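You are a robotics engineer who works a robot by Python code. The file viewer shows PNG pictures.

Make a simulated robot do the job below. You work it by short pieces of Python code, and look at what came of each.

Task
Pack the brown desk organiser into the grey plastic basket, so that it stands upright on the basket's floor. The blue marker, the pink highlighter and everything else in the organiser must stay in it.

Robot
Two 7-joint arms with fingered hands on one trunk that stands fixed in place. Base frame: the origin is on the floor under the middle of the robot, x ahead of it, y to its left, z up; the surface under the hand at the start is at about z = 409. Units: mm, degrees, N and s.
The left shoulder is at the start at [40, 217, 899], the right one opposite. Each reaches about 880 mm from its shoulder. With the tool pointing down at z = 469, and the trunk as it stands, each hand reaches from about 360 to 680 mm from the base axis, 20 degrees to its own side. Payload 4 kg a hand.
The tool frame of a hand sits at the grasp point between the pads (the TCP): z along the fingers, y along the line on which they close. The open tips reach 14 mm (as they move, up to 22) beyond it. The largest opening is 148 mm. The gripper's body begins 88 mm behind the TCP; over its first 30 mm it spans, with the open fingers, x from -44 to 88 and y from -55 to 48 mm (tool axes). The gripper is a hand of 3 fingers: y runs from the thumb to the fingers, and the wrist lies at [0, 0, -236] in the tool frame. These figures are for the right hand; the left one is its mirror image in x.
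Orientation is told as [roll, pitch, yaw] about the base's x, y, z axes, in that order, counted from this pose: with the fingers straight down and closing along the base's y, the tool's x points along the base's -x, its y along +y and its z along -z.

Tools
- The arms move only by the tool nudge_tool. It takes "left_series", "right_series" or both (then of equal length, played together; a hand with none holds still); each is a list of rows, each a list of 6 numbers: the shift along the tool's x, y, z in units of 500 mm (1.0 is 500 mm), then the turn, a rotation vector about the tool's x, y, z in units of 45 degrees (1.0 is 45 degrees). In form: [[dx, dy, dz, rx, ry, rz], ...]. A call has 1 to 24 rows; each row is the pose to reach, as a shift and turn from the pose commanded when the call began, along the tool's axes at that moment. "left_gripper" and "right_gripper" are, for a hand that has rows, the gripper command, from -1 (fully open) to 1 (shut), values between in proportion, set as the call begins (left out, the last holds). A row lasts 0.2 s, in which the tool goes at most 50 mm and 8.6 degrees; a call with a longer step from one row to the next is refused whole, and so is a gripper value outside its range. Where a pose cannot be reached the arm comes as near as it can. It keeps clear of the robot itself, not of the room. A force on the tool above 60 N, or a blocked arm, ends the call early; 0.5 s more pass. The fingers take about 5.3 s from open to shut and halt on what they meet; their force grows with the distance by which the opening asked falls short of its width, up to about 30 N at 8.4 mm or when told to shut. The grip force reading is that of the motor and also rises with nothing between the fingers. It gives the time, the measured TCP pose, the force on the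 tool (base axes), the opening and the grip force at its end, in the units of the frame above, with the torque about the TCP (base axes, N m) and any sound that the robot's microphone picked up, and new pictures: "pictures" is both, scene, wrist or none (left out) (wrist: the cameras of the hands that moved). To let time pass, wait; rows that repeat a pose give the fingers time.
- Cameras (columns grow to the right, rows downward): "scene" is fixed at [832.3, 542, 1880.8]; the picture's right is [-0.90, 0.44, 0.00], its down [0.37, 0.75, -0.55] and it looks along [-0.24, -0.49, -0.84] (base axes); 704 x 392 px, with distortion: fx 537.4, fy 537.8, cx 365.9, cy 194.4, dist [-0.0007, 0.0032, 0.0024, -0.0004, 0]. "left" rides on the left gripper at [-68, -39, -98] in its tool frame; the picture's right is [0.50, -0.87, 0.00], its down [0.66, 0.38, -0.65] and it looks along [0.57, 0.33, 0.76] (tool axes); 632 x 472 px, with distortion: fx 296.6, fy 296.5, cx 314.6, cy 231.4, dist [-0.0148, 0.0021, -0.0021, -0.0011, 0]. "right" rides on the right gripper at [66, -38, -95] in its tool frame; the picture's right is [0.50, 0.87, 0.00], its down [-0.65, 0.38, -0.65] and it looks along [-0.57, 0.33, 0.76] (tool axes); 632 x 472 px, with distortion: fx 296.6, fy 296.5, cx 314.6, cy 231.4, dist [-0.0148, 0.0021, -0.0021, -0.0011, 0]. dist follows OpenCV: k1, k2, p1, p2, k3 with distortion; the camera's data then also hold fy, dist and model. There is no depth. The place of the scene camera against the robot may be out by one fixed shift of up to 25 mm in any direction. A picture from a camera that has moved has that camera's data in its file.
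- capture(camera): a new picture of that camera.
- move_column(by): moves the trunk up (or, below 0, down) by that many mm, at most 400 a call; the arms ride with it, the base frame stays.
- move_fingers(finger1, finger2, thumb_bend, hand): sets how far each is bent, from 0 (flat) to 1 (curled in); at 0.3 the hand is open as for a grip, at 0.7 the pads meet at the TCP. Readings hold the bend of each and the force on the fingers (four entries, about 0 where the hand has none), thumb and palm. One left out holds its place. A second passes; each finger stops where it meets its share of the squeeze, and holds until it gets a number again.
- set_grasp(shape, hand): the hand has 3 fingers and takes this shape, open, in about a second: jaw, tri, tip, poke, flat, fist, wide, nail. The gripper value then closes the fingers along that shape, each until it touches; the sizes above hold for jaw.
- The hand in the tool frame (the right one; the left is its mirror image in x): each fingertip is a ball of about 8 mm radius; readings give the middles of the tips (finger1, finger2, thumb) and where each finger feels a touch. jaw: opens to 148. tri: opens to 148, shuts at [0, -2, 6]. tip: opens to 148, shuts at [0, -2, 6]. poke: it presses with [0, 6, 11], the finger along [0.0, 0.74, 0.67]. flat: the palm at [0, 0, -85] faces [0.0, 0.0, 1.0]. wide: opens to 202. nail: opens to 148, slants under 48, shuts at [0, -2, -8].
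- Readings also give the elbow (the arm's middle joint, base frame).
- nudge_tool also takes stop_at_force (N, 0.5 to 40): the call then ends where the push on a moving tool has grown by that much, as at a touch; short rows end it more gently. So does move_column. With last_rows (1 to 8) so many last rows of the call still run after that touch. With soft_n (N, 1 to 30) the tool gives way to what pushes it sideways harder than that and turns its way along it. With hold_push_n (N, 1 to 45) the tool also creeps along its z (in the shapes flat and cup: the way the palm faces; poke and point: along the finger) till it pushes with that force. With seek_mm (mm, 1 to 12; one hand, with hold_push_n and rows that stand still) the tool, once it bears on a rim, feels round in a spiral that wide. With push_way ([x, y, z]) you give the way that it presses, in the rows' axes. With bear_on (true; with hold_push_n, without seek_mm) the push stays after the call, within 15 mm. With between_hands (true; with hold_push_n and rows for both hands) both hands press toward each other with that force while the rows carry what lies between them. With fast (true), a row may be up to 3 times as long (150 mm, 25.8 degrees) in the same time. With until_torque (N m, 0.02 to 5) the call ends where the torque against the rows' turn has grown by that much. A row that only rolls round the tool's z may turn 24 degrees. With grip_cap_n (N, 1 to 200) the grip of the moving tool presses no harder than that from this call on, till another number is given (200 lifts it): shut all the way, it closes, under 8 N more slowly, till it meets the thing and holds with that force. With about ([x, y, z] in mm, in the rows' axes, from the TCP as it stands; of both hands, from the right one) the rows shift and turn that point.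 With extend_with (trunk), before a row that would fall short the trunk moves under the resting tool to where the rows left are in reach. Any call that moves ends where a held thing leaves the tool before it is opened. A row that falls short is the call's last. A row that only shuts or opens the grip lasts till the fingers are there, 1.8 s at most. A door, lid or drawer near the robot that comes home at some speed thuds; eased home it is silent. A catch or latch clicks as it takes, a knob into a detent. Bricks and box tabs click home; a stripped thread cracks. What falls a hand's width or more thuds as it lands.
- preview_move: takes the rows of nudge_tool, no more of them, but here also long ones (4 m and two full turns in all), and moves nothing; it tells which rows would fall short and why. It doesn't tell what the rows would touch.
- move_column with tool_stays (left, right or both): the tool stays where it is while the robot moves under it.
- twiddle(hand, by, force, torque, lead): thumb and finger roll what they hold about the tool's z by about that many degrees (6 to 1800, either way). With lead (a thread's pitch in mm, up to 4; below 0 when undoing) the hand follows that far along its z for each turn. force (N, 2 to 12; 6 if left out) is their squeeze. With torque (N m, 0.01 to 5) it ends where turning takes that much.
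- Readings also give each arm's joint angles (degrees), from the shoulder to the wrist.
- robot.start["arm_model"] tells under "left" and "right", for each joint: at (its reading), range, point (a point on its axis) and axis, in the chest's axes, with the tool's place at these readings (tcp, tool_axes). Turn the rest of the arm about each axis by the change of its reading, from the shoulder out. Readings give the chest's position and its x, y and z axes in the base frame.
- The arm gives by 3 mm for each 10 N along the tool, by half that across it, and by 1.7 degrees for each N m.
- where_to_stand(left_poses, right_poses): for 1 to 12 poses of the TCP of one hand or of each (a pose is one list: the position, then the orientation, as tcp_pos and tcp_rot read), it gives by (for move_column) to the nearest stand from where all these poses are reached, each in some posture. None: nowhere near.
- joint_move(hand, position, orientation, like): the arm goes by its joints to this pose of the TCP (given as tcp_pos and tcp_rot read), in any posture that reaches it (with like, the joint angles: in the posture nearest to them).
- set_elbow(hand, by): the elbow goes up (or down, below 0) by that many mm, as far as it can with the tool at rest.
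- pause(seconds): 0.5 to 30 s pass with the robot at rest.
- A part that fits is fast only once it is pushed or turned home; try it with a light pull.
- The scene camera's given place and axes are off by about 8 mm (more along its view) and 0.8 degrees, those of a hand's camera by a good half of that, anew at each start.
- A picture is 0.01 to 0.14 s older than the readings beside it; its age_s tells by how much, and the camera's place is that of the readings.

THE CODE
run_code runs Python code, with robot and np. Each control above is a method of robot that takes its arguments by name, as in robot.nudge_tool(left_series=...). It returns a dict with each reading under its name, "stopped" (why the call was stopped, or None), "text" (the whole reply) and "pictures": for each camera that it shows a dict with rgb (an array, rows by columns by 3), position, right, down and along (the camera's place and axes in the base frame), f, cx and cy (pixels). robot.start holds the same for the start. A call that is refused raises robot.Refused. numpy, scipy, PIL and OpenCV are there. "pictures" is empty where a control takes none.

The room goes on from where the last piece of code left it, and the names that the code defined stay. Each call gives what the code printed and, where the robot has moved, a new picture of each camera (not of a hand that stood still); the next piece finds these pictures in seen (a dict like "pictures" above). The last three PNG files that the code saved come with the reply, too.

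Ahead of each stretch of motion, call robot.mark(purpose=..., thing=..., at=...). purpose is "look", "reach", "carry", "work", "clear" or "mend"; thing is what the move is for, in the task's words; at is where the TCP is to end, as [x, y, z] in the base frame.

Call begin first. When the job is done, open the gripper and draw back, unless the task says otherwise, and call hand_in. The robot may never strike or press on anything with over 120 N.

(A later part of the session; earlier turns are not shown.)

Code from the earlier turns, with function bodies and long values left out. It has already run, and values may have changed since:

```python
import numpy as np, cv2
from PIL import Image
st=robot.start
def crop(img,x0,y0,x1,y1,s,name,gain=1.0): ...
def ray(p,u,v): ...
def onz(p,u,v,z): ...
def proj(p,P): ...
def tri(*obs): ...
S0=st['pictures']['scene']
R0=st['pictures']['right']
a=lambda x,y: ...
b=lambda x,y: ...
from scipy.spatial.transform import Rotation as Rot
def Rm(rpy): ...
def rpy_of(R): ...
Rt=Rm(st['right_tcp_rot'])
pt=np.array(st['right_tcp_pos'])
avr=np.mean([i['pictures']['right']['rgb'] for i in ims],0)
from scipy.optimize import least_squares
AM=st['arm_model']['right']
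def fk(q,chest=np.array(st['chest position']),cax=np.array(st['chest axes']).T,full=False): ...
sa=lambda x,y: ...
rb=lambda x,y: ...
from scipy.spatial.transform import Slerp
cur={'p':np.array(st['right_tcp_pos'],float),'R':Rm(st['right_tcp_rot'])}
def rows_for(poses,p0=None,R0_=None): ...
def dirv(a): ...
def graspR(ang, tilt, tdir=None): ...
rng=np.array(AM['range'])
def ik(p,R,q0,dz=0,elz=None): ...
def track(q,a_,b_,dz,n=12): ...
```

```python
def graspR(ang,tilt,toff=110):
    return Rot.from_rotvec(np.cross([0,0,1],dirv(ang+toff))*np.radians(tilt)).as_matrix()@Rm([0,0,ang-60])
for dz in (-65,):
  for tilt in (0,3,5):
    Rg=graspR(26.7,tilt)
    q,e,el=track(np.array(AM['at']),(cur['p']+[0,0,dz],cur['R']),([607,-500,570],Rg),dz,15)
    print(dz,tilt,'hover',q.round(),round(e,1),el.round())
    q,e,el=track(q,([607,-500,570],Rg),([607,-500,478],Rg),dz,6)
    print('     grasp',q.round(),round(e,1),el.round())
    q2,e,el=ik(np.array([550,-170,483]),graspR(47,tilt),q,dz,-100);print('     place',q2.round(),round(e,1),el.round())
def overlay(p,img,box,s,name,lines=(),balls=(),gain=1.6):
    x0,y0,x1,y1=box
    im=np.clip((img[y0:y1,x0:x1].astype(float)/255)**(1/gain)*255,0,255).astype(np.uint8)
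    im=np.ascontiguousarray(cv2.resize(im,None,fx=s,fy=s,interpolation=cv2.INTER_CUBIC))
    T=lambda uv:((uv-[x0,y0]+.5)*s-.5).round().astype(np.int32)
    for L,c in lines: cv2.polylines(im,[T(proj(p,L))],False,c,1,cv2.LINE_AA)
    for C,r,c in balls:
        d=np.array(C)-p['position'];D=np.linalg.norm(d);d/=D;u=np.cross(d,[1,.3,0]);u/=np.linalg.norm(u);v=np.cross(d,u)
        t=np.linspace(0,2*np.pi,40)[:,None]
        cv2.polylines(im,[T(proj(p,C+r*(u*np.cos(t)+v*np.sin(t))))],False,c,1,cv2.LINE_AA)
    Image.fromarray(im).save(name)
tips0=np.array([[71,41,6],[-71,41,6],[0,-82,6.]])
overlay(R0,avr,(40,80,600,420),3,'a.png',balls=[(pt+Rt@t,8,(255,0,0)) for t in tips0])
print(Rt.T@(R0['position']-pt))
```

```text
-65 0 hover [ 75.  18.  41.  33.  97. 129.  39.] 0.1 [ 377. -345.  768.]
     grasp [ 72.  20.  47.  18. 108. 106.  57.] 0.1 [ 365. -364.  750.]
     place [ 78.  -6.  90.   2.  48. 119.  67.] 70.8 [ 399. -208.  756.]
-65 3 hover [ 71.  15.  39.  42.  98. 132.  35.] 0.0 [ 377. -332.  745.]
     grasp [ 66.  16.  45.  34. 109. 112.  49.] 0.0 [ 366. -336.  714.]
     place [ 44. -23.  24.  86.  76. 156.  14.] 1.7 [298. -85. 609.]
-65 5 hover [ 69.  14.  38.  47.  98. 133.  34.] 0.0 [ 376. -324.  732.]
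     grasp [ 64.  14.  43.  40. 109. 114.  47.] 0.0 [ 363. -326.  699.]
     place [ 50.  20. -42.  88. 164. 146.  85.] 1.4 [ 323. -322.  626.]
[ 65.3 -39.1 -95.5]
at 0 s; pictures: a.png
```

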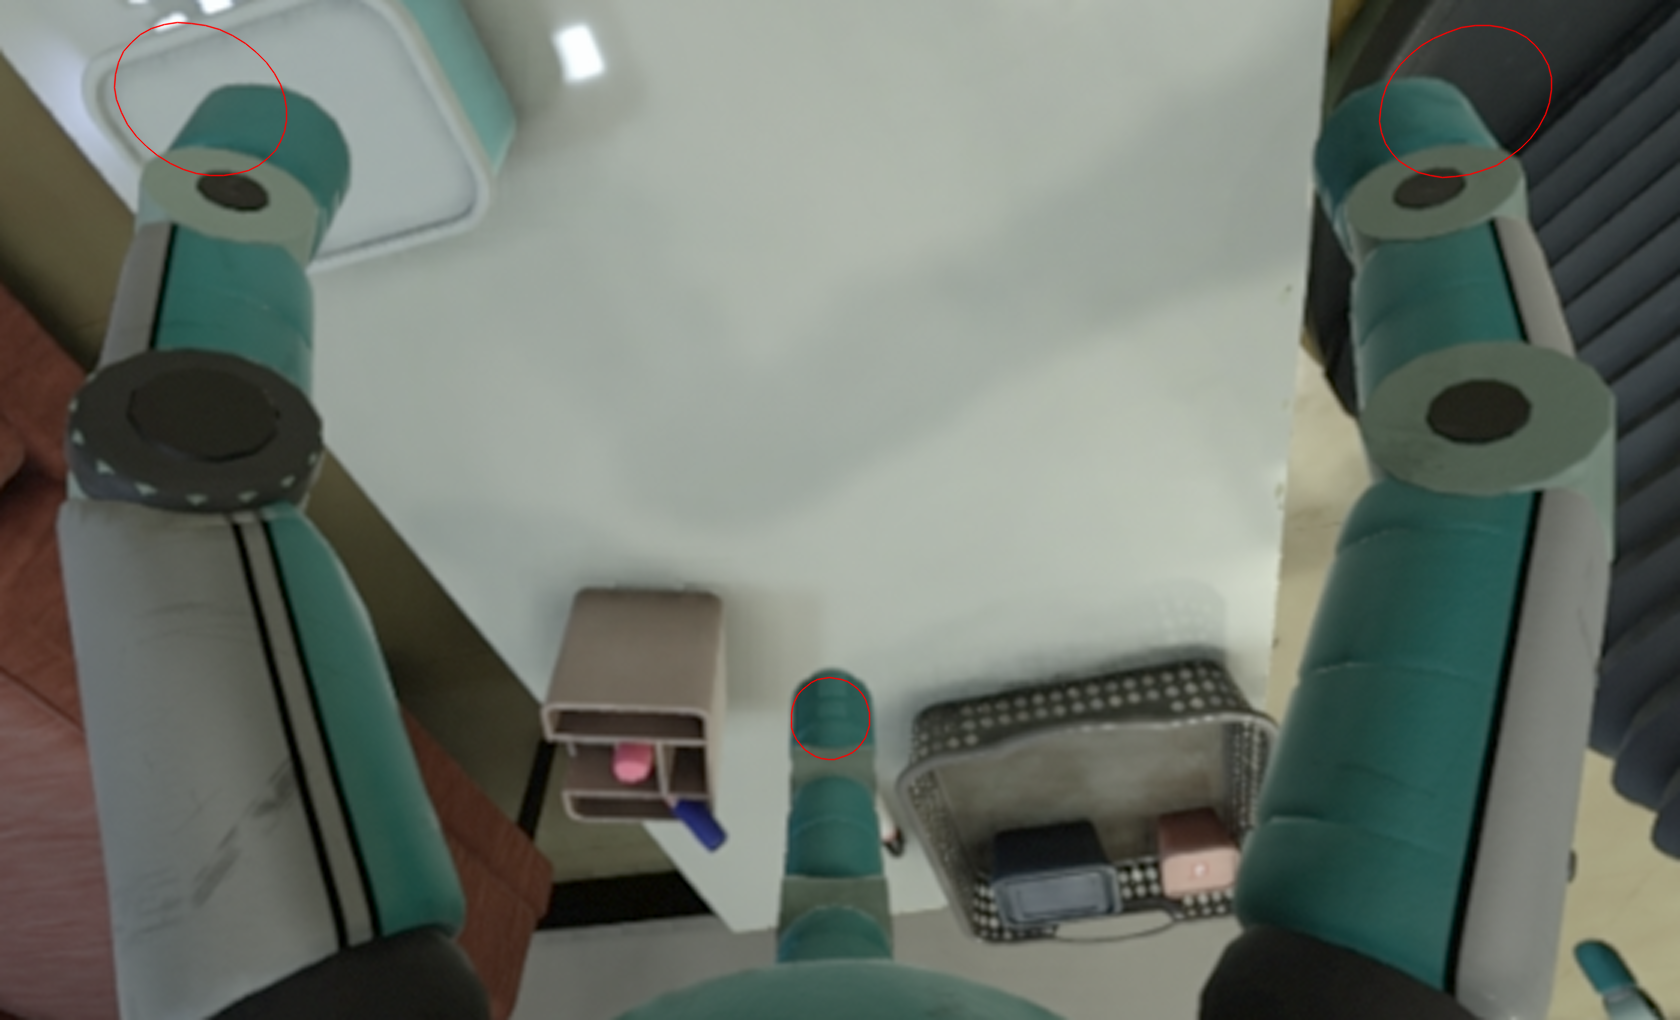

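```python
def show(r):
    for k in ['stopped','time_s','right_tcp_pos','right_tcp_rot','right_wrist_force','right_torque','right_gripper_width','right_gripper_force','right_bend','right_finger forces','right_fingertips','right_joint angles','right_elbow','chest position']:
        print(k,r.get(k))
    for k in r:
        if 'touch' in k or 'sound' in k or 'mean' in k: print(k,r[k])
def path(way,vmax=40,wmax=7,n=None,ease=True):
    # smooth path through waypoints from the commanded pose
    from scipy.interpolate import PchipInterpolator
    ps=np.array([cur['p']]+[np.array(w[0],float) for w in way]);Rs=Rot.from_matrix([cur['R']]+[w[1] for w in way])
    d=np.maximum(np.linalg.norm(np.diff(ps,axis=0),axis=1)/vmax,np.degrees((Rs[:-1].inv()*Rs[1:]).magnitude())/wmax)+1e-6
    s=np.r_[0,np.cumsum(d)]
    n=n or int(min(24,max(1,np.ceil(s[-1]*(1.4 if ease else 1)))))
    u=np.arange(1,n+1)/n
    if ease: u=0.3*u+0.7*(3*u**2-2*u**3)
    u=np.clip(u*s[-1],0,s[-1])
    return list(zip(PchipInterpolator(s,ps)(u),Slerp(s,Rs)(u).as_matrix()))
def go(poses,**kw):
    r=robot.nudge_tool(right_series=rows_for(poses),**kw)
    if r['stopped']: cur['p']=np.array(r['right_tcp_pos'],float);cur['R']=Rm(r['right_tcp_rot'])
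    else: cur['p']=np.array(poses[-1][0],float);cur['R']=poses[-1][1]
    return r
views=[dict(p=R0,img=avr,tp=pt,tR=Rt,tips=np.array(st['right_fingertips']))]
def snap(r,n=3):
    ims=[robot.capture(camera='right')['pictures']['right'] for i in range(n)]
    views.append(dict(p=ims[-1],img=np.mean([i['rgb'] for i in ims],0),tp=np.array(r['right_tcp_pos'],float),tR=Rm(r['right_tcp_rot']),tips=np.array(r['right_fingertips'])))
    return views[-1]
hov=np.array([598,-500,572.])
robot.mark(purpose='reach',thing='brown desk organiser',at=list(hov))
r=robot.move_column(by=-65);show(r);print(r['left_tcp_pos'],r['left_wrist_force'])
snap(r,1)
cur['p']=np.array(r['right_tcp_pos'],float);cur['R']=Rm(r['right_tcp_rot'])
Rg=graspR(26.7,3.5)
poses=path([([480,-525,605],Rm([0,0,-26])),(hov,Rg)])
pv=robot.preview_move(right_series=rows_for(poses+[([607,-500,478],Rg)]))['text'];print(pv)
if not r['stopped'] and 'every row' in robot.preview_move(right_series=rows_for(poses))['text']:
    r=go(poses,right_gripper=-0.486);show(r);v=snap(r)
    crop(v['img'],0,0,632,472,2,'a.png',1.5)
```

```text
stopped None
time_s 0.9
right_tcp_pos [179.8, -583.3, 674.6]
right_tcp_rot [0.1, 0.0, 0.0]
right_wrist_force [0.4, -0.5, 0.4]
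right_torque [0.0, -0.06, -0.02]
right_gripper_width 148.0
right_gripper_force 0.1
right_bend [0.3, 0.3, 0.3]
right_finger forces [0.0, 0.0, 0.0, 0.0, 0.0, 0.0]
right_fingertips [[71.0, 40.9, 6.4], [-70.6, 40.4, 5.4], [-0.3, -81.0, 5.7]]
right_joint angles [83.5, 22.2, 83.5, 118.0, 46.9, 125.7, -94.0]
right_elbow [366.0, -383.1, 864.1]
chest position [3.2, -1.8, 894.1]
[313.7, -6.3, 630.6] [0.4, 0.7, -0.5]
every row is in reach
right fingertips at the last pose, as now bent (base frame): [[570.0, -426.0, 469.0], [688.0, -504.0, 477.0], [561.0, -568.0, 475.0]]
stopped None
time_s 5.5
right_tcp_pos [596.6, -499.0, 572.7]
right_tcp_rot [-0.5, -3.5, -33.3]
right_wrist_force [0.9, 0.2, -0.9]
right_torque [0.02, -0.02, -0.02]
right_gripper_width 105.4
right_gripper_force 0.0
right_bend [0.41, 0.41, 0.42]
right_finger forces [0.1, 0.1, 0.0, 0.0, 0.1, 0.0]
right_fingertips [[54.1, 31.5, 6.7], [-54.5, 30.3, 6.1], [0.3, -63.1, 5.5]]
right_joint angles [66.6, 10.6, 50.8, 48.7, 94.9, 122.7, 35.6]
right_elbow [370.5, -308.7, 773.1]
chest position [4.2, -0.8, 895.5]
at 5 s; pictures: scene, right, left, a.png
```

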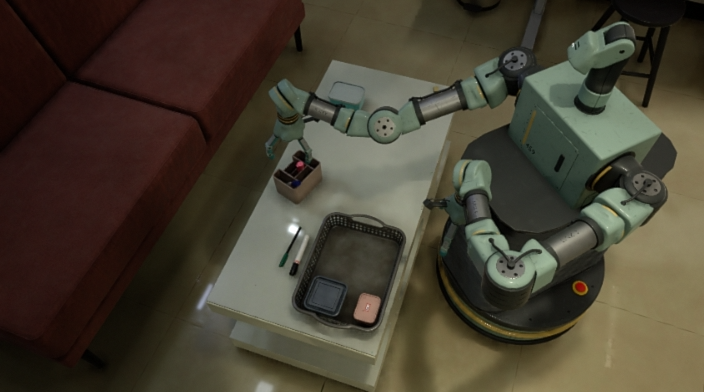

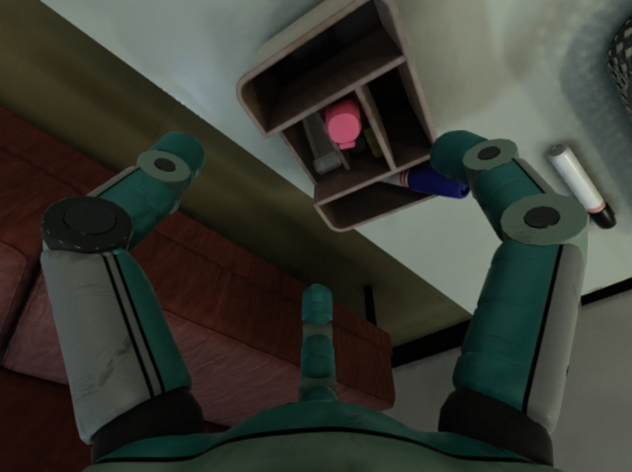

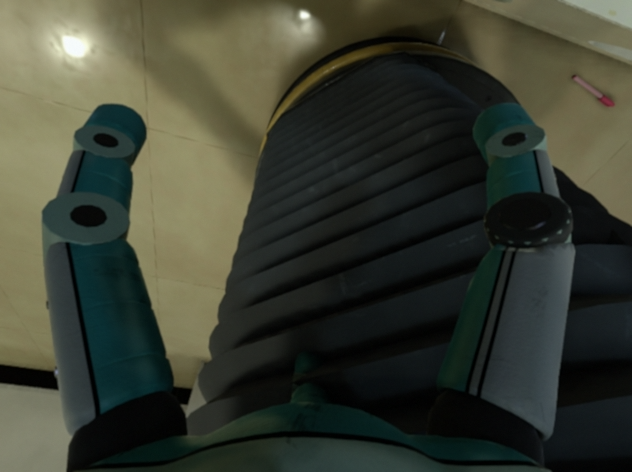

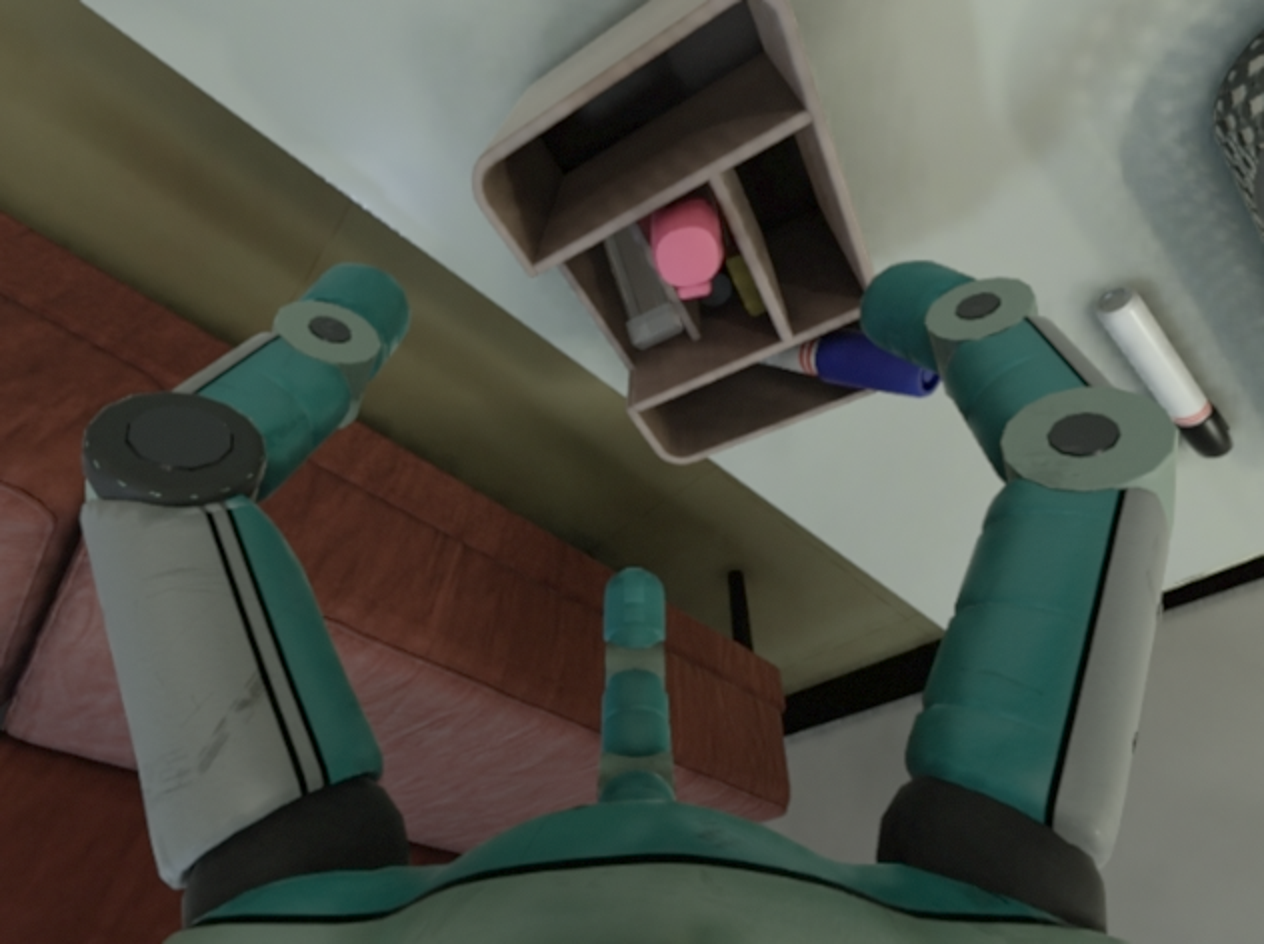

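```python
print(r['text'])
v=views[-1]
overlay(v['p'],v['img'],(220,0,490,250),5,'a.png',gain=1.8)
overlay(v['p'],v['img'],(30,110,600,420),3,'b.png',balls=[(v['tp']+v['tR']@t,8,(255,0,0)) for t in v['tips']])
for w in views: print(w['tR'].T@(w['p']['position']-w['tp']),w['tR'].T@w['p']['along'])
```

```text
time_s: 5.5
left_tcp_pos: [313.1, -4.5, 630.0]
left_tcp_rot: [0.1, 0.0, -0.1]
left_wrist_force: [0.2, 0.8, 0.2]
left_torque: [0.02, -0.01, 0.01]
left_gripper_width: 148.0
left_gripper_force: 0.1
left_shape: jaw
left_bend: [0.3, 0.3, 0.3]
left_finger forces: [0.0, 0.1, 0.0, 0.0, 0.1, 0.0]
left_fingertips: [[-70.9, 40.6, 5.9], [71.7, 41.2, 5.6], [-0.5, -82.0, 5.8]]
left_joint angles: [93.3, 10.5, -99.3, 126.9, 116.9, -97.5, -124.0]
left_elbow: [402.5, 254.3, 909.4]
right_tcp_pos: [596.6, -499.0, 572.7]
right_tcp_rot: [-0.5, -3.5, -33.3]
right_wrist_force: [0.9, 0.2, -0.9]
right_torque: [0.02, -0.02, -0.02]
right_gripper_width: 105.4
right_gripper_force: 0.0
right_shape: jaw
right_bend: [0.41, 0.41, 0.42]
right_finger forces: [0.1, 0.1, 0.0, 0.0, 0.1, 0.0]
right_fingertips: [[54.1, 31.5, 6.7], [-54.5, 30.3, 6.1], [0.3, -63.1, 5.5]]
right_joint angles: [66.6, 10.6, 50.8, 48.7, 94.9, 122.7, 35.6]
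right_elbow: [370.5, -308.7, 773.1]
right joints allow a turn about the tool's z of: [130.0, -210.0]
trunk travel left (down, up): [-67.0, 439.0]
chest position: [4.2, -0.8, 895.5]
chest axes: [[1.0, 0.0, -0.0049], [0.0, 1.0, 0.0013], [0.0049, -0.0013, 1.0]]
[ 65.3 -39.1 -95.5] [-0.57  0.33  0.76]
[ 66.6  -38.43 -96.97] [-0.56  0.33  0.76]
[ 64.74 -38.87 -98.  ] [-0.57  0.33  0.76]
at 5 s; pictures: a.png, b.png
```

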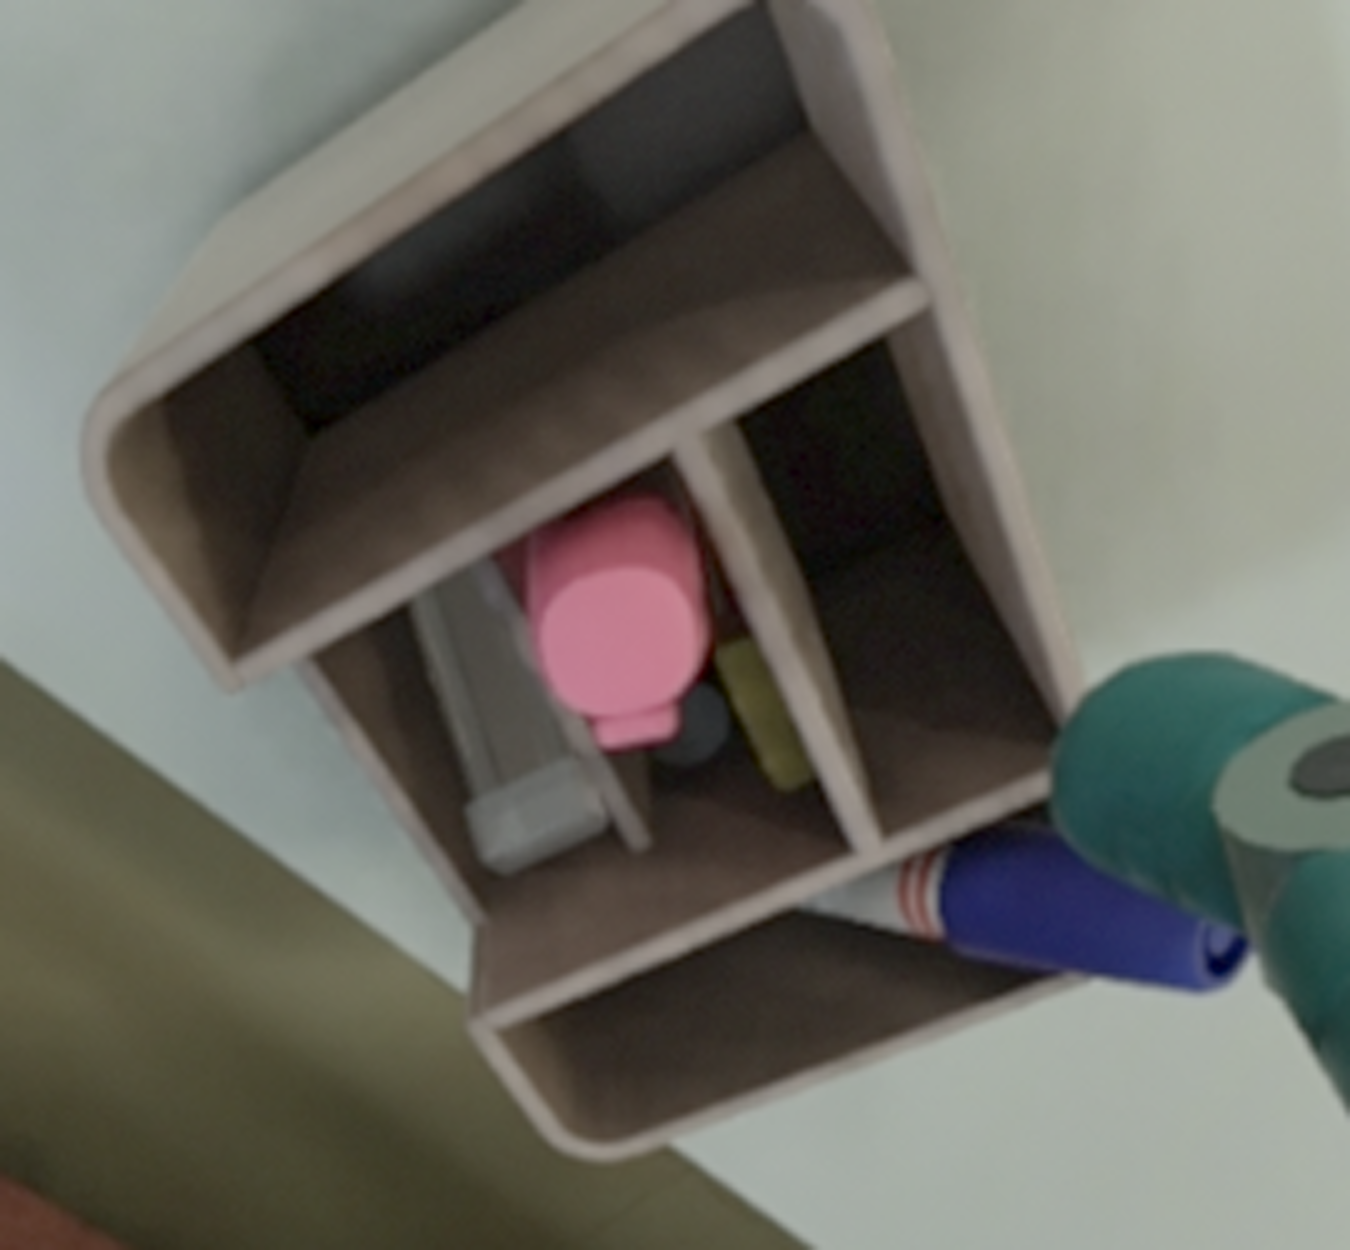

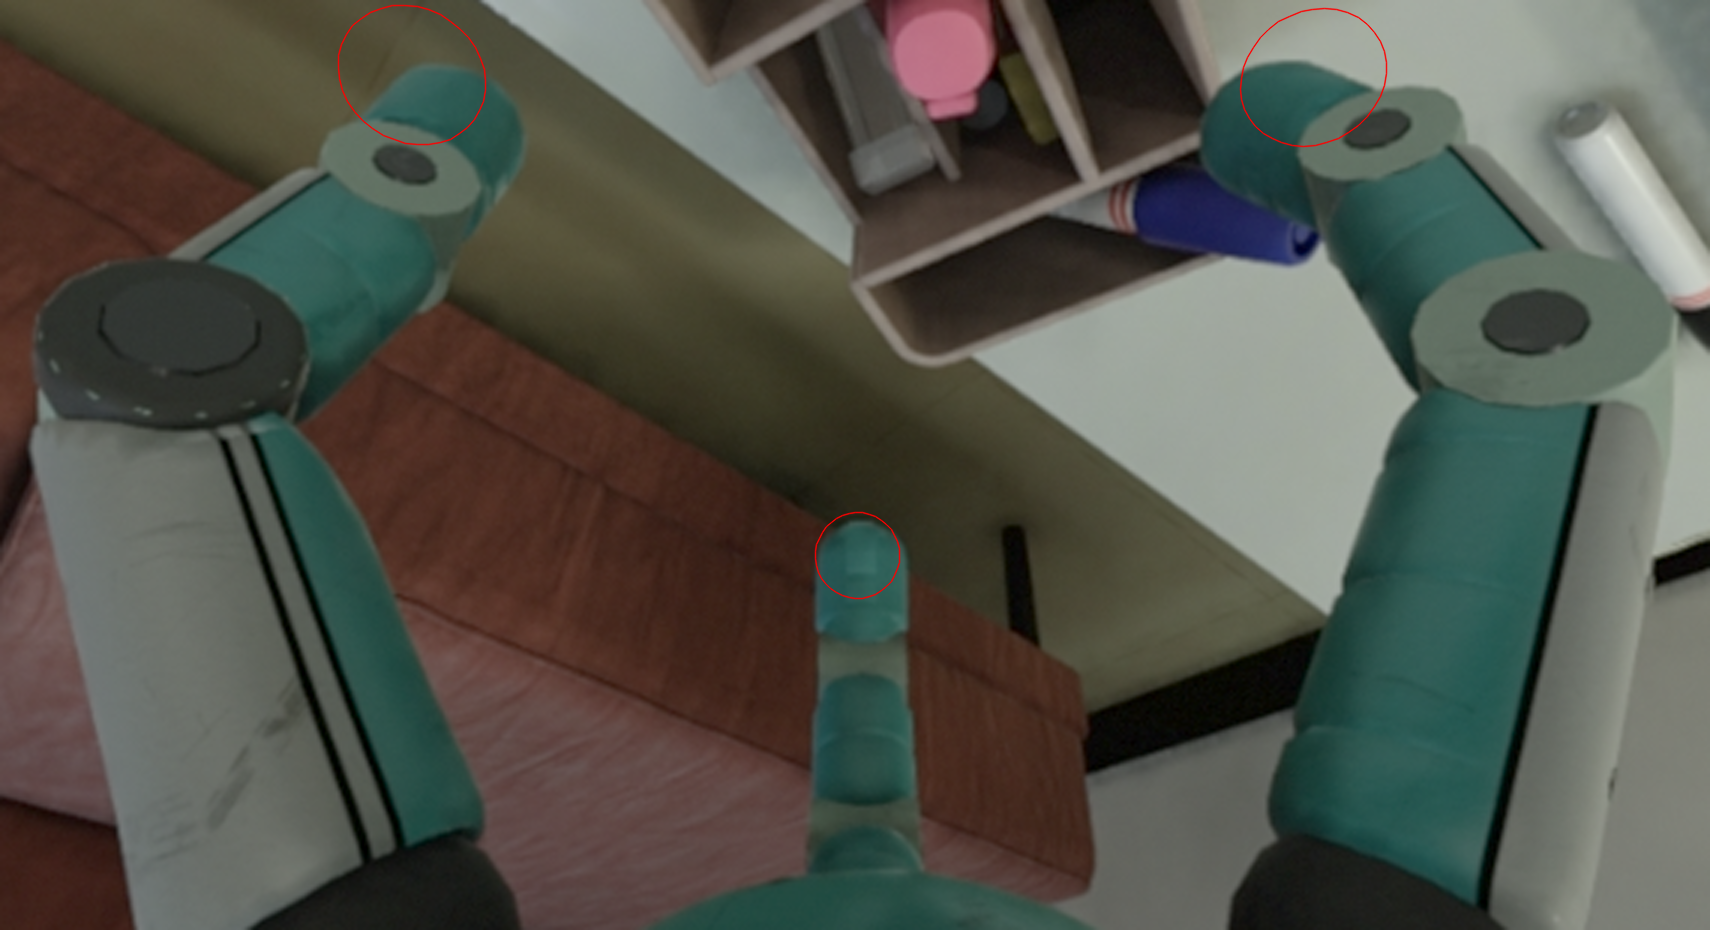

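```python
hb=lambda x,y:(220+(x+.5)/5-.5,(y+.5)/5-.5)
V2=views[2]['p']
feat={'near div/sofa':((232,683),(160,547)),'near div/mid':((685,430),(493,560)),'near div/back':((940,288),(632,565)),
'far div/sofa':((480,1022),(208,713)),'far div/mid':((872,857),(512,722)),'pink top':((620,640),(412,652)),'blue top':((1222,955),(672,866))}
X={}
for k,(h,s) in feat.items():
    X[k]=tri((V2,*hb(*h)),(R0,*rb(*s)));print(k,X[k])
for z in (492,495,498):
    Q={k:onz(V2,*hb(*h),z) for k,(h,s) in list(feat.items())[:5]}
    Q.update({k:onz(V2,*hb(*h),z) for k,h in {'sofa o1':(100,515),'sofa o2':(225,690),'sofa o3':(470,1025),'sofa o4':(545,1135),'back o1':(890,70),'back o2':(1082,675),'back i1':(932,310),'back i2':(1058,720),'mid b1':(700,425),'mid b2':(882,840),'near o1':(135,365),'near o2':(700,0),'far o1':(640,1155),'far o2':(1085,978)}.items()})
    for a1,a2 in [('sofa o1','sofa o4'),('back o1','back o2'),('mid b1','mid b2'),('near div/sofa','near div/back'),('far o1','far o2')]:
        d=Q[a2]-Q[a1];print(a1,round(np.degrees(np.arctan2(d[1],d[0])),1),end='; ')
    print()
    for k in Q: d=Q[k]-[595,-475,z];print(z,k,round(d@dirv(26.7),1),round(d@dirv(116.7),1))
```

```text
near div/sofa (array([ 598.6, -531.8,  491. ]), [3.1, 3.1])
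near div/mid (array([ 571.9, -474.7,  489. ]), [4.2, 4.2])
near div/back (array([ 559.8, -449.1,  488.1]), [3.1, 3.1])
far div/sofa (array([ 651.7, -503.4,  493.1]), [3.2, 3.2])
far div/mid (array([ 628.6, -446.6,  488.9]), [4.5, 4.5])
pink top (array([ 589.7, -482.3,  502.6]), [4.3, 4.3])
blue top (array([ 635.8, -403.1,  505.5]), [4.1, 4.1])
sofa o1 26.3; back o1 26.7; mid b1 26.4; near div/sofa 116.3; far o1 118.0; 
492 near div/sofa -22.3 -55.3
492 near div/mid -21.9 6.7
492 near div/back -21.7 35.6
492 far div/sofa 39.4 -54.8
492 far div/mid 40.0 6.0
492 sofa o1 -46.7 -56.4
492 sofa o2 -22.0 -56.6
492 sofa o3 39.2 -56.4
492 sofa o4 64.3 -57.1
492 back o1 -42.0 37.4
492 back o2 27.6 37.3
492 back i1 -20.1 34.2
492 back i2 32.1 33.2
492 mid b1 -21.6 8.4
492 mid b2 38.1 8.1
492 near o1 -57.3 -42.5
492 near o2 -55.8 23.9
492 far o1 75.4 -45.7
492 far o2 73.7 25.8
sofa o1 26.3; back o1 26.7; mid b1 26.4; near div/sofa 116.3; far o1 118.0; 
495 near div/sofa -23.3 -54.0
495 near div/mid -22.9 7.0
495 near div/back -22.7 35.3
495 far div/sofa 37.4 -53.5
495 far div/mid 38.0 6.3
495 sofa o1 -47.2 -55.1
495 sofa o2 -23.0 -55.3
495 sofa o3 37.2 -55.1
495 sofa o4 61.8 -55.8
495 back o1 -42.6 37.1
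495 back o2 25.8 37.0
495 back i1 -21.1 34.0
495 back i2 30.3 32.9
495 mid b1 -22.5 8.6
495 mid b2 36.1 8.3
495 near o1 -57.6 -41.4
495 near o2 -56.2 23.8
495 far o1 72.7 -44.5
495 far o2 71.1 25.7
sofa o1 26.3; back o1 26.7; mid b1 26.4; near div/sofa 116.3; far o1 118.0; 
498 near div/sofa -24.2 -52.7
498 near div/mid -23.8 7.2
498 near div/back -23.6 35.1
498 far div/sofa 35.4 -52.3
498 far div/mid 36.0 6.5
498 sofa o1 -47.7 -53.7
498 sofa o2 -23.9 -54.0
498 sofa o3 35.2 -53.8
498 sofa o4 59.4 -54.5
498 back o1 -43.2 36.8
498 back o2 24.0 36.7
498 back i1 -22.1 33.7
498 back i2 28.4 32.7
498 mid b1 -23.5 8.8
498 mid b2 34.2 8.5
498 near o1 -58.0 -40.4
498 near o2 -56.5 23.7
498 far o1 70.1 -43.4
498 far o2 68.6 25.6
at 5 s; pictures: none, as the robot has not moved
```

```python
v=views[-1]
e1=np.array([.866,.5,0]);n1=np.array([.5,-.866,0])
def fing(v,uv,off):
    o,d=ray(v['p'],*uv);o=np.array([66,-38,-96.]);d=v['tR'].T@d
    P=o+d*(off-o@n1)/(d@n1);return round(P@e1,1),round(P[2],1)
c3=lambda x,y:(30+x/3,110+y/3)
print('ball',fing(v,c3(1275,130),0),'j3',fing(v,c3(1378,129),9),'j2',fing(v,c3(1537,322),10))
ANG=26.5;U=dirv(26.7);W=dirv(116.7)
def uw(u,w,z): return np.array([595,-475,z])+u*U+w*W
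Rg=graspR(ANG,3.5)
tg=uw(8.8,-39.5,520)
print(tg,robot.preview_move(right_series=rows_for([(tg,Rg),(uw(8.8,-38.5,472),Rg)]))['text'])
robot.mark(purpose='reach',thing='brown desk organiser',at=list(uw(8.8,-38.5,474)))
r=go(path([(tg,Rg)],vmax=16));show(r);v=snap(r)
overlay(v['p'],v['img'],(120,0,560,320),3,'a.png',gain=1.8)
```

```text
ball (np.float64(57.3), np.float64(0.9)) j3 (np.float64(61.7), np.float64(-19.2)) j2 (np.float64(60.0), np.float64(-48.4))
[ 620.61 -506.33  520.  ] right hand would fall short: row 2 (row 2: the arm is stretched; short by 44.0 mm and 0.0 degrees; the last pose is in reach with the trunk moved by -50.0 mm; with extend_with the robot looks for a place from which the rows are in reach)
right fingertips at the last pose, as now bent (base frame): [[592.0, -449.0, 464.0], [682.0, -509.0, 470.0], [585.0, -557.0, 468.0]]
stopped None
time_s 7.1
right_tcp_pos [621.5, -505.6, 521.7]
right_tcp_rot [-0.5, -3.5, -33.5]
right_wrist_force [-0.1, -1.0, -0.1]
right_torque [0.01, -0.05, 0.01]
right_gripper_width 105.4
right_gripper_force 0.1
right_bend [0.41, 0.41, 0.42]
right_finger forces [0.0, 0.0, 0.0, 0.0, 0.1, 0.1]
right_fingertips [[54.1, 31.5, 6.7], [-54.5, 30.3, 6.1], [0.3, -63.1, 5.5]]
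right_joint angles [74.3, 22.7, 53.9, 8.2, 105.4, 92.4, 66.4]
right_elbow [359.6, -380.8, 826.6]
chest position [4.2, -1.0, 895.8]
at 7 s; pictures: scene, right, a.png
```

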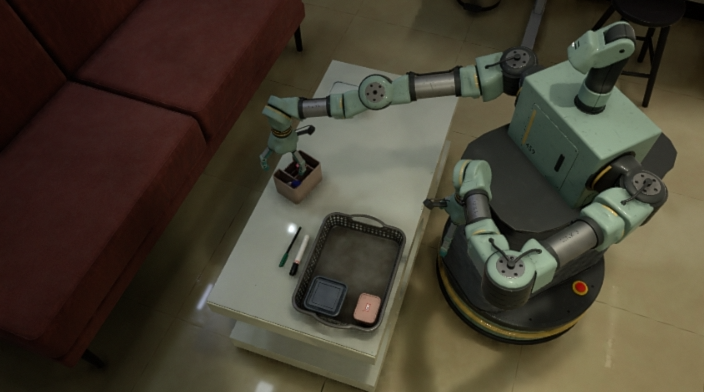

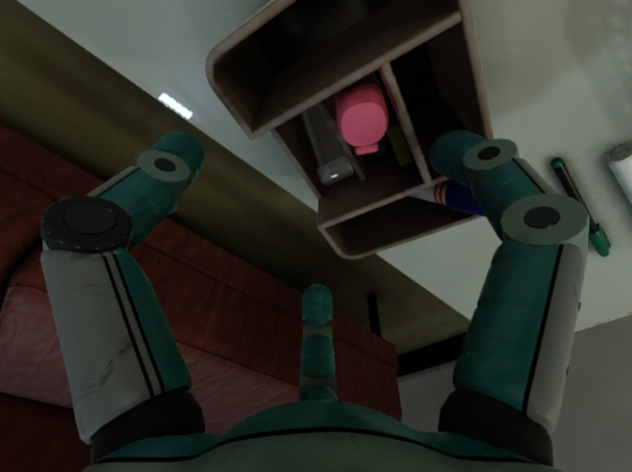

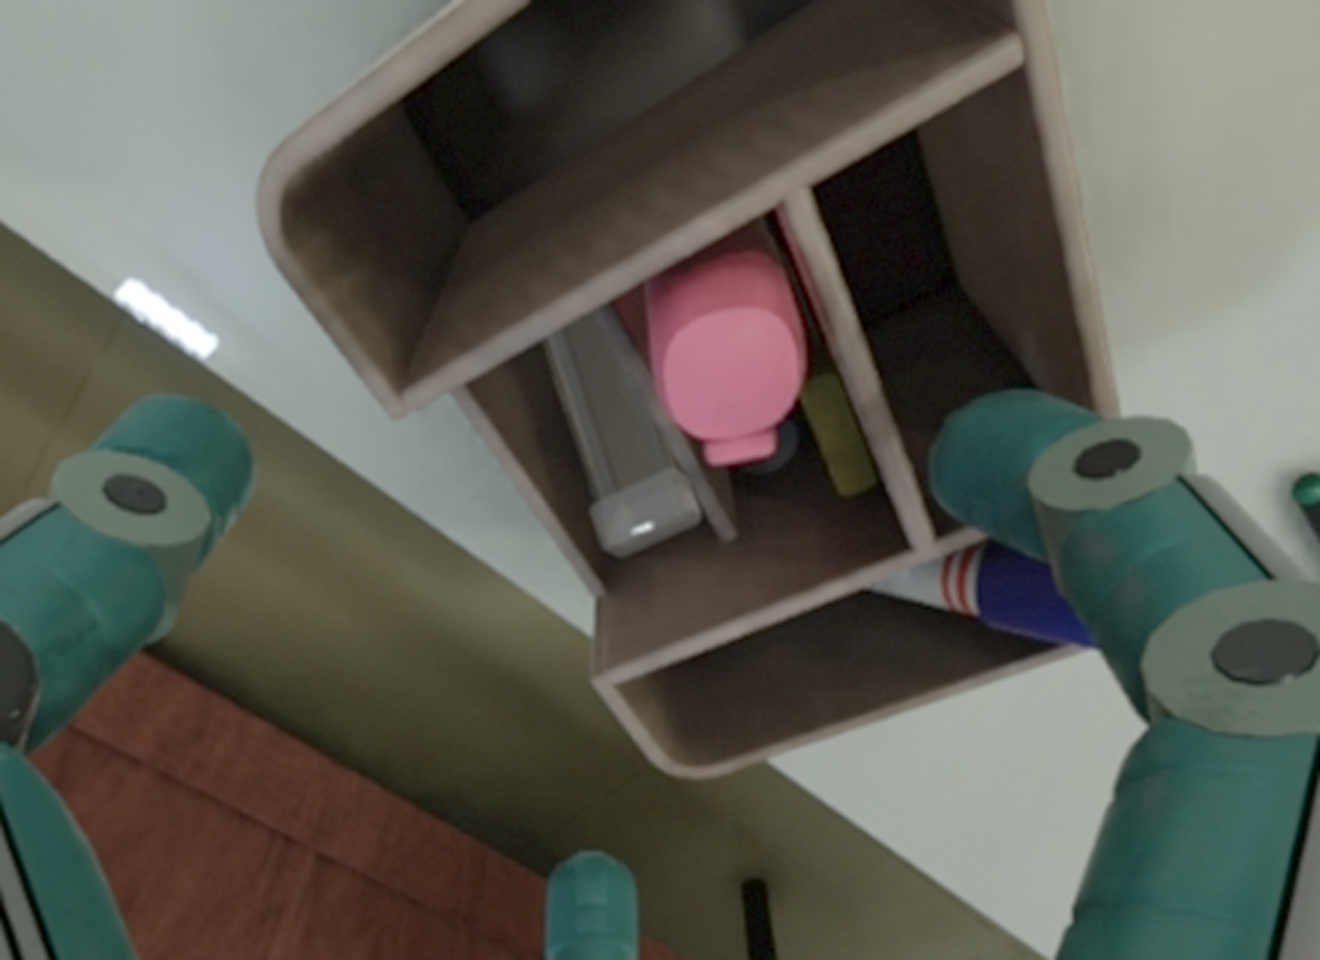

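```python
V3=views[3]['p']
lb=lambda x,y:(120+(x+.5)/3-.5,(y+.5)/3-.5)
f3={'near div/sofa':(397,408),'near div/mid':(787,187),'near div/back':(1037,43),'far div/sofa':(600,678),'far div/mid':(927,552),'pink top':(732,372)}
for k in f3:
    P,e=tri((V2,*hb(*feat[k][0])),(V3,*lb(*f3[k])));d=P-[595,-475,0];print(k,round(d@U,1),round(d@W,1),P[2],e)
v=views[-1]
print(v['tR'].T@(v['p']['position']-v['tp']))
cam=dict(v['p']);cam.update(position=np.array([66,-38,-96.]),right=v['tR'].T@cam['right'],down=v['tR'].T@cam['down'],along=v['tR'].T@cam['along'])
E=[np.array([.866,.5,0]),np.array([-.866,.5,0]),np.array([0,-1.,0])]
balls=[(e*rr+[0,0,zz],8,c) for e in E for rr,zz,c in [(57.5,0,(255,0,0)),(61,0,(255,255,0))]]
overlay(cam,v['img'],(410,110,600,260),6,'a.png',balls=balls,gain=2)
overlay(cam,v['img'],(30,110,350,380),4,'b.png',balls=balls,gain=2)
sc=np.mean([robot.capture(camera='scene')['pictures']['scene']['rgb'] for i in range(4)],0)
crop(sc,245,110,335,210,10,'c.png',1.6)
```

```text
near div/sofa -18.5 -61.1 476.7 [1.1, 1.1]
near div/mid -21.1 6.3 487.2 [0.8, 0.8]
near div/back -21.6 35.7 488.9 [0.8, 0.8]
far div/sofa 59.9 -67.8 461.3 [0.1, 0.1]
far div/mid 47.8 5.7 479.1 [1.0, 1.0]
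pink top -8.5 -8.4 500.9 [0.9, 0.9]
[ 65.75 -38.97 -94.25]
at 7 s; pictures: a.png, b.png, c.png
```

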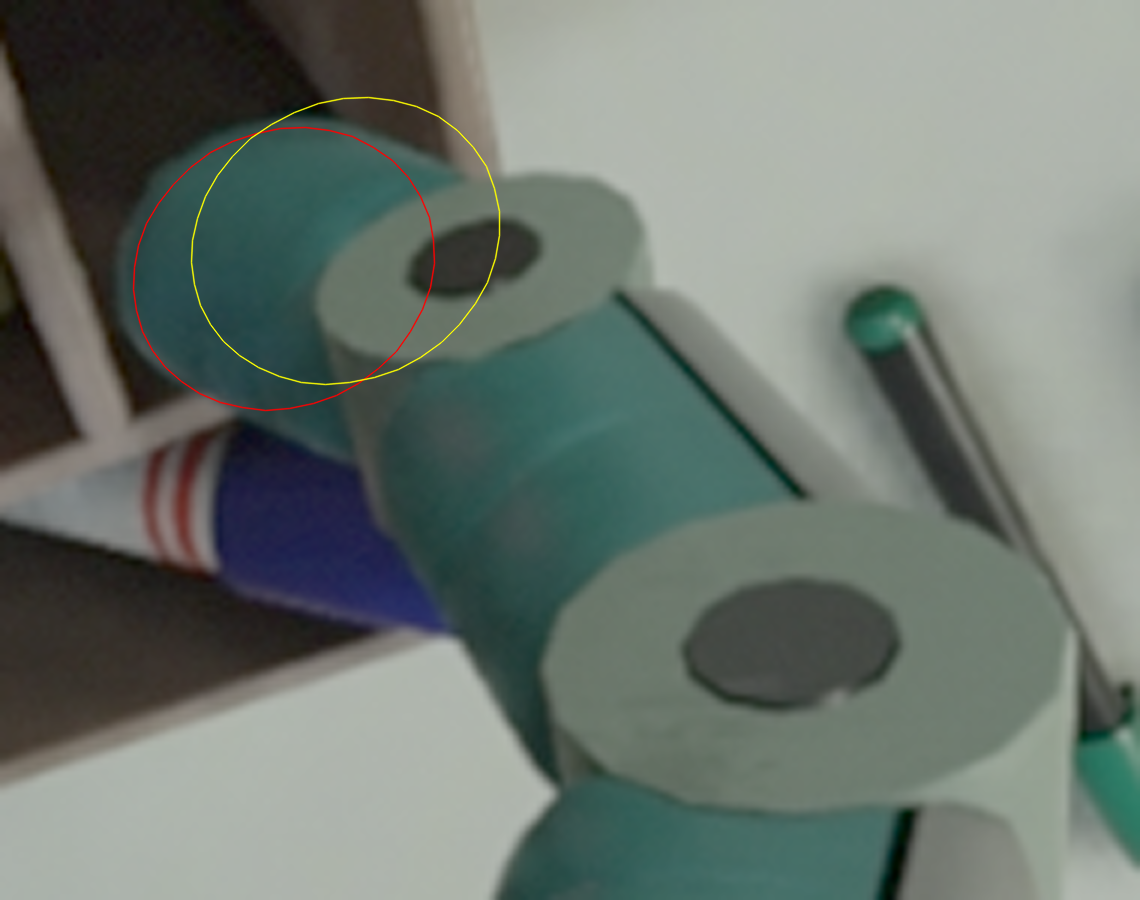

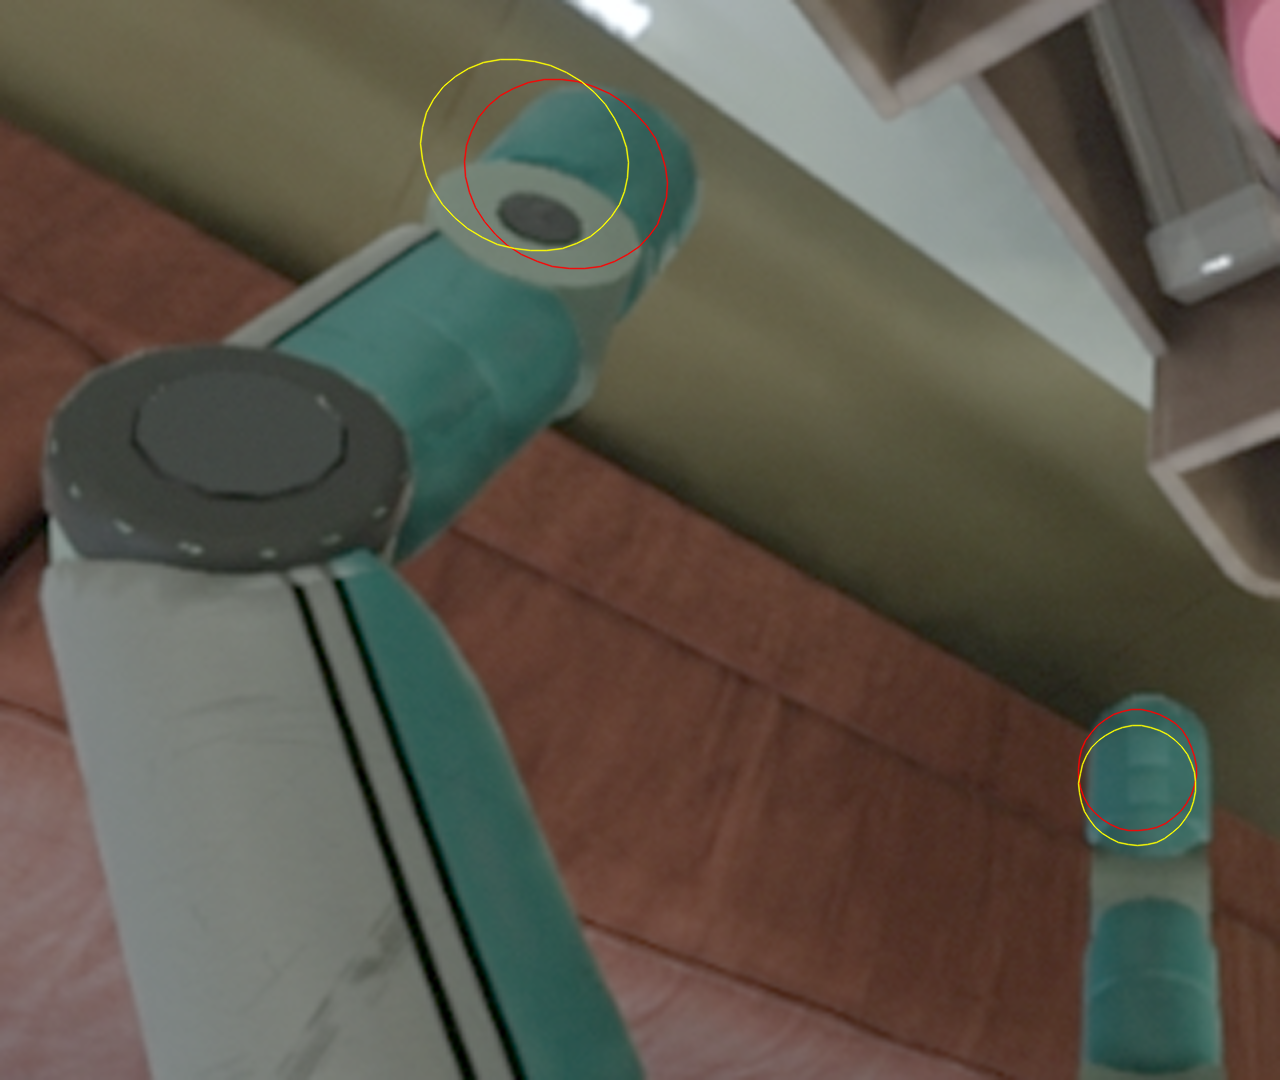

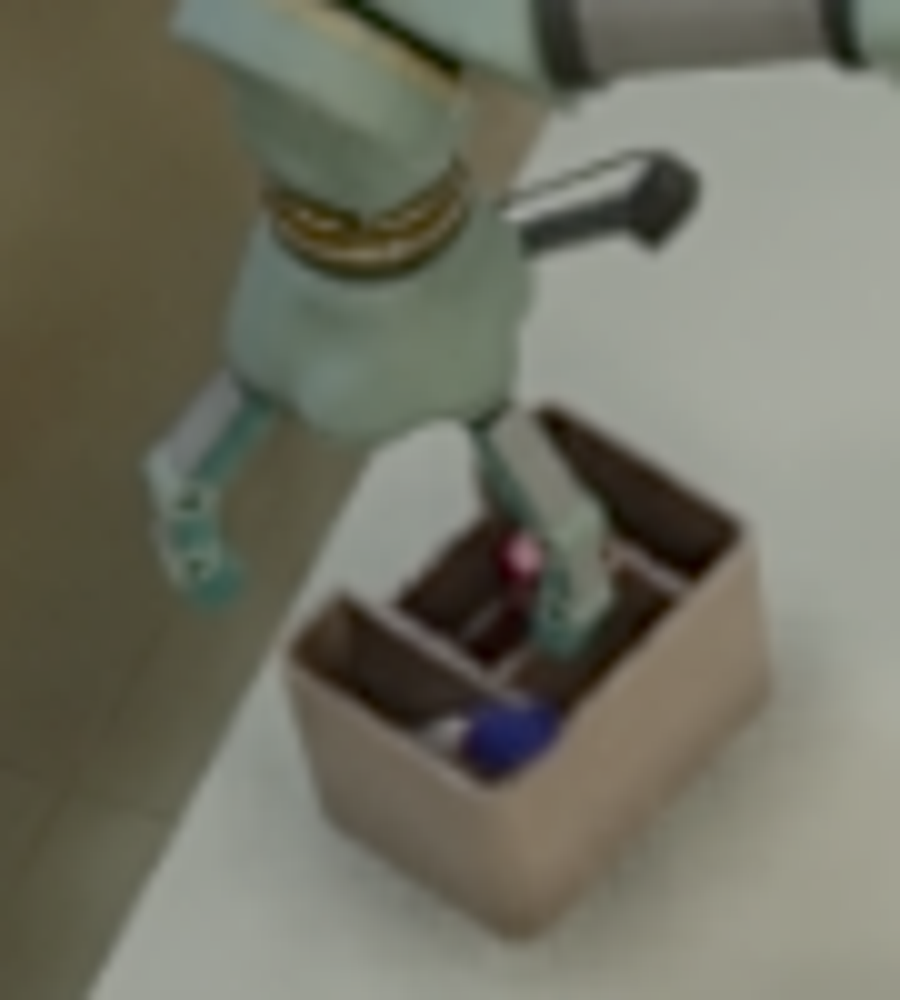

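```python
C0=np.array([65.8,-38.5,-95.8])
CR=np.mean([w['tR'].T@np.stack([w['p']['right'],w['p']['down'],w['p']['along']],1) for w in views],0);CR=Rot.from_matrix(CR).as_matrix()
def mk(base,pos,R):
    d=dict(base);d.update(position=pos,right=R[:,0],down=R[:,1],along=R[:,2]);return d
def axes(p): return np.stack([p['right'],p['down'],p['along']],1)
def hcam(w,x,e=np.zeros(6)):
    pos=(w['p']['position']+w['tp']+w['tR']@C0)/2
    return mk(w['p'],pos+w['tR']@x[:3]+e[:3],axes(w['p'])@Rot.from_rotvec(x[3:6]+e[3:],degrees=True).as_matrix())
def scam(x): return mk(S0,S0['position']+x[6:9],axes(S0)@Rot.from_rotvec(x[9:12],degrees=True).as_matrix())
def opts(x):
    u0,w0,z,ang,hl,hw,wm=x[12:19];c=uw(u0,w0,z);Uu=dirv(ang);Ww=dirv(ang+90)
    return {'near div/sofa':c-hl*Uu-hw*Ww,'near div/mid':c-hl*Uu+wm*Ww,'near div/back':c-hl*Uu+hw*Ww,'far div/sofa':c+hl*Uu-hw*Ww,'far div/mid':c+hl*Uu+wm*Ww,'pink top':x[19:22]}
fs={'near div/sofa':(388,230),'near div/mid':(592,352),'near div/back':(683,410),'far div/sofa':(197,408),'far div/mid':(408,530),'pink top':(487,338)}
tipobs=[(0,0,(40+1398/3,80+150/3)),(0,2,(40+268/3,80+155/3)),(0,1,(40+833/3,80+712/3)),
        (3,0,(410+275/6-.4,110+258/6-.4)),(3,2,(30+595/4-.4,110+178/4-.4)),(3,1,(30+1147/4-.4,110+757/4-.4))]
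def res(x,tw=1):
    r_=[];O=opts(x)
    for j,(vi,F) in enumerate([(0,{k:rb(*feat[k][1]) for k in O}),(2,{k:hb(*feat[k][0]) for k in O}),(3,{k:lb(*f3[k]) for k in O})]):
        c=hcam(views[vi],x,x[22+6*j:28+6*j])
        for k in O: r_+=list((proj(c,O[k])[0]-F[k])/0.8)
    s=scam(x)
    for k in O: r_+=list((proj(s,O[k])[0]-sa(*fs[k]))/0.5)
    w=views[3]
    for i,uv in [(1,(215,583)),(0,(558,632))]: r_+=list((proj(s,w['tp']+w['tR']@w['tips'][i])[0]-[245+uv[0]/10-.45,110+uv[1]/10-.45])/1.0)
    c=mk(R0,C0+x[:3],CR@Rot.from_rotvec(x[3:6],degrees=True).as_matrix())
    for vi,i,uv in tipobs: r_+=list(tw*(proj(c,views[vi]['tips'][i])[0]-uv)/3)
    r_+=list(CR.T@x[:3]/[3,3,6])+list(x[3:6]/.4)+list(x[6:9]/12)+list(x[9:12]/.6)+list(x[22:40]/np.tile([.8,.8,.8,.15,.15,.15],3))
    return np.array(r_)
x0=np.r_[np.zeros(12),8,-10,492,26.5,31,45,16,589,-482,503,np.zeros(18)]
for tw in (0,1):
    s=least_squares(res,x0,args=(tw,));xx=s.x;sd=np.sqrt(np.diag(np.linalg.inv(s.jac.T@s.jac)))
    print(tw,s.cost,'\nhand',xx[:6],'\nscene',xx[6:12],'\norg',xx[12:19],sd[12:19],xx[19:22],'\n',xx[22:])
    print(s.fun[48:64])
```

```text
0 11.696980241637698 
hand [ 7.08 -5.39 -8.08  0.19 -0.19 -0.06] 
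scene [ 3.44 -3.64  0.5   0.17 -0.44  0.53] 
org [  0.5   -6.07 495.62  26.41  31.21  45.87  16.23] [2.06 2.4  3.41 0.32 0.35 0.5  0.28] [ 582.06 -486.53  506.72] 
 [-0.   -0.12 -0.17  0.06 -0.03  0.04 -0.1  -0.06 -0.25  0.01  0.01 -0.03
 -0.06  0.1   0.51 -0.05 -0.   -0.02]
[ 0.41 -0.42  0.05 -0.45 -0.    0.    0.    0.   -0.   -0.   -0.    0.
  0.   -0.   -0.   -0.  ]
1 12.46403140695485 
hand [ 6.7  -4.42 -6.61  0.14 -0.21  0.04] 
scene [ 3.41 -4.36 -0.32  0.13 -0.45  0.58] 
org [  1.4   -6.03 494.69  26.32  31.13  45.73  16.19] [1.04 0.85 1.66 0.29 0.33 0.47 0.27] [ 582.82 -486.06  505.83] 
 [ 0.03 -0.12 -0.13  0.05 -0.03  0.04 -0.15 -0.1  -0.29  0.02  0.   -0.03
 -0.14  0.07  0.58 -0.05 -0.01 -0.02]
[ 0.52 -0.72  0.18 -0.78  0.31 -0.19  0.43  0.16 -0.41  0.06 -0.23  0.33
  0.21 -0.29 -0.33 -0.08]
at 7 s; pictures: none, as the robot has not moved
```

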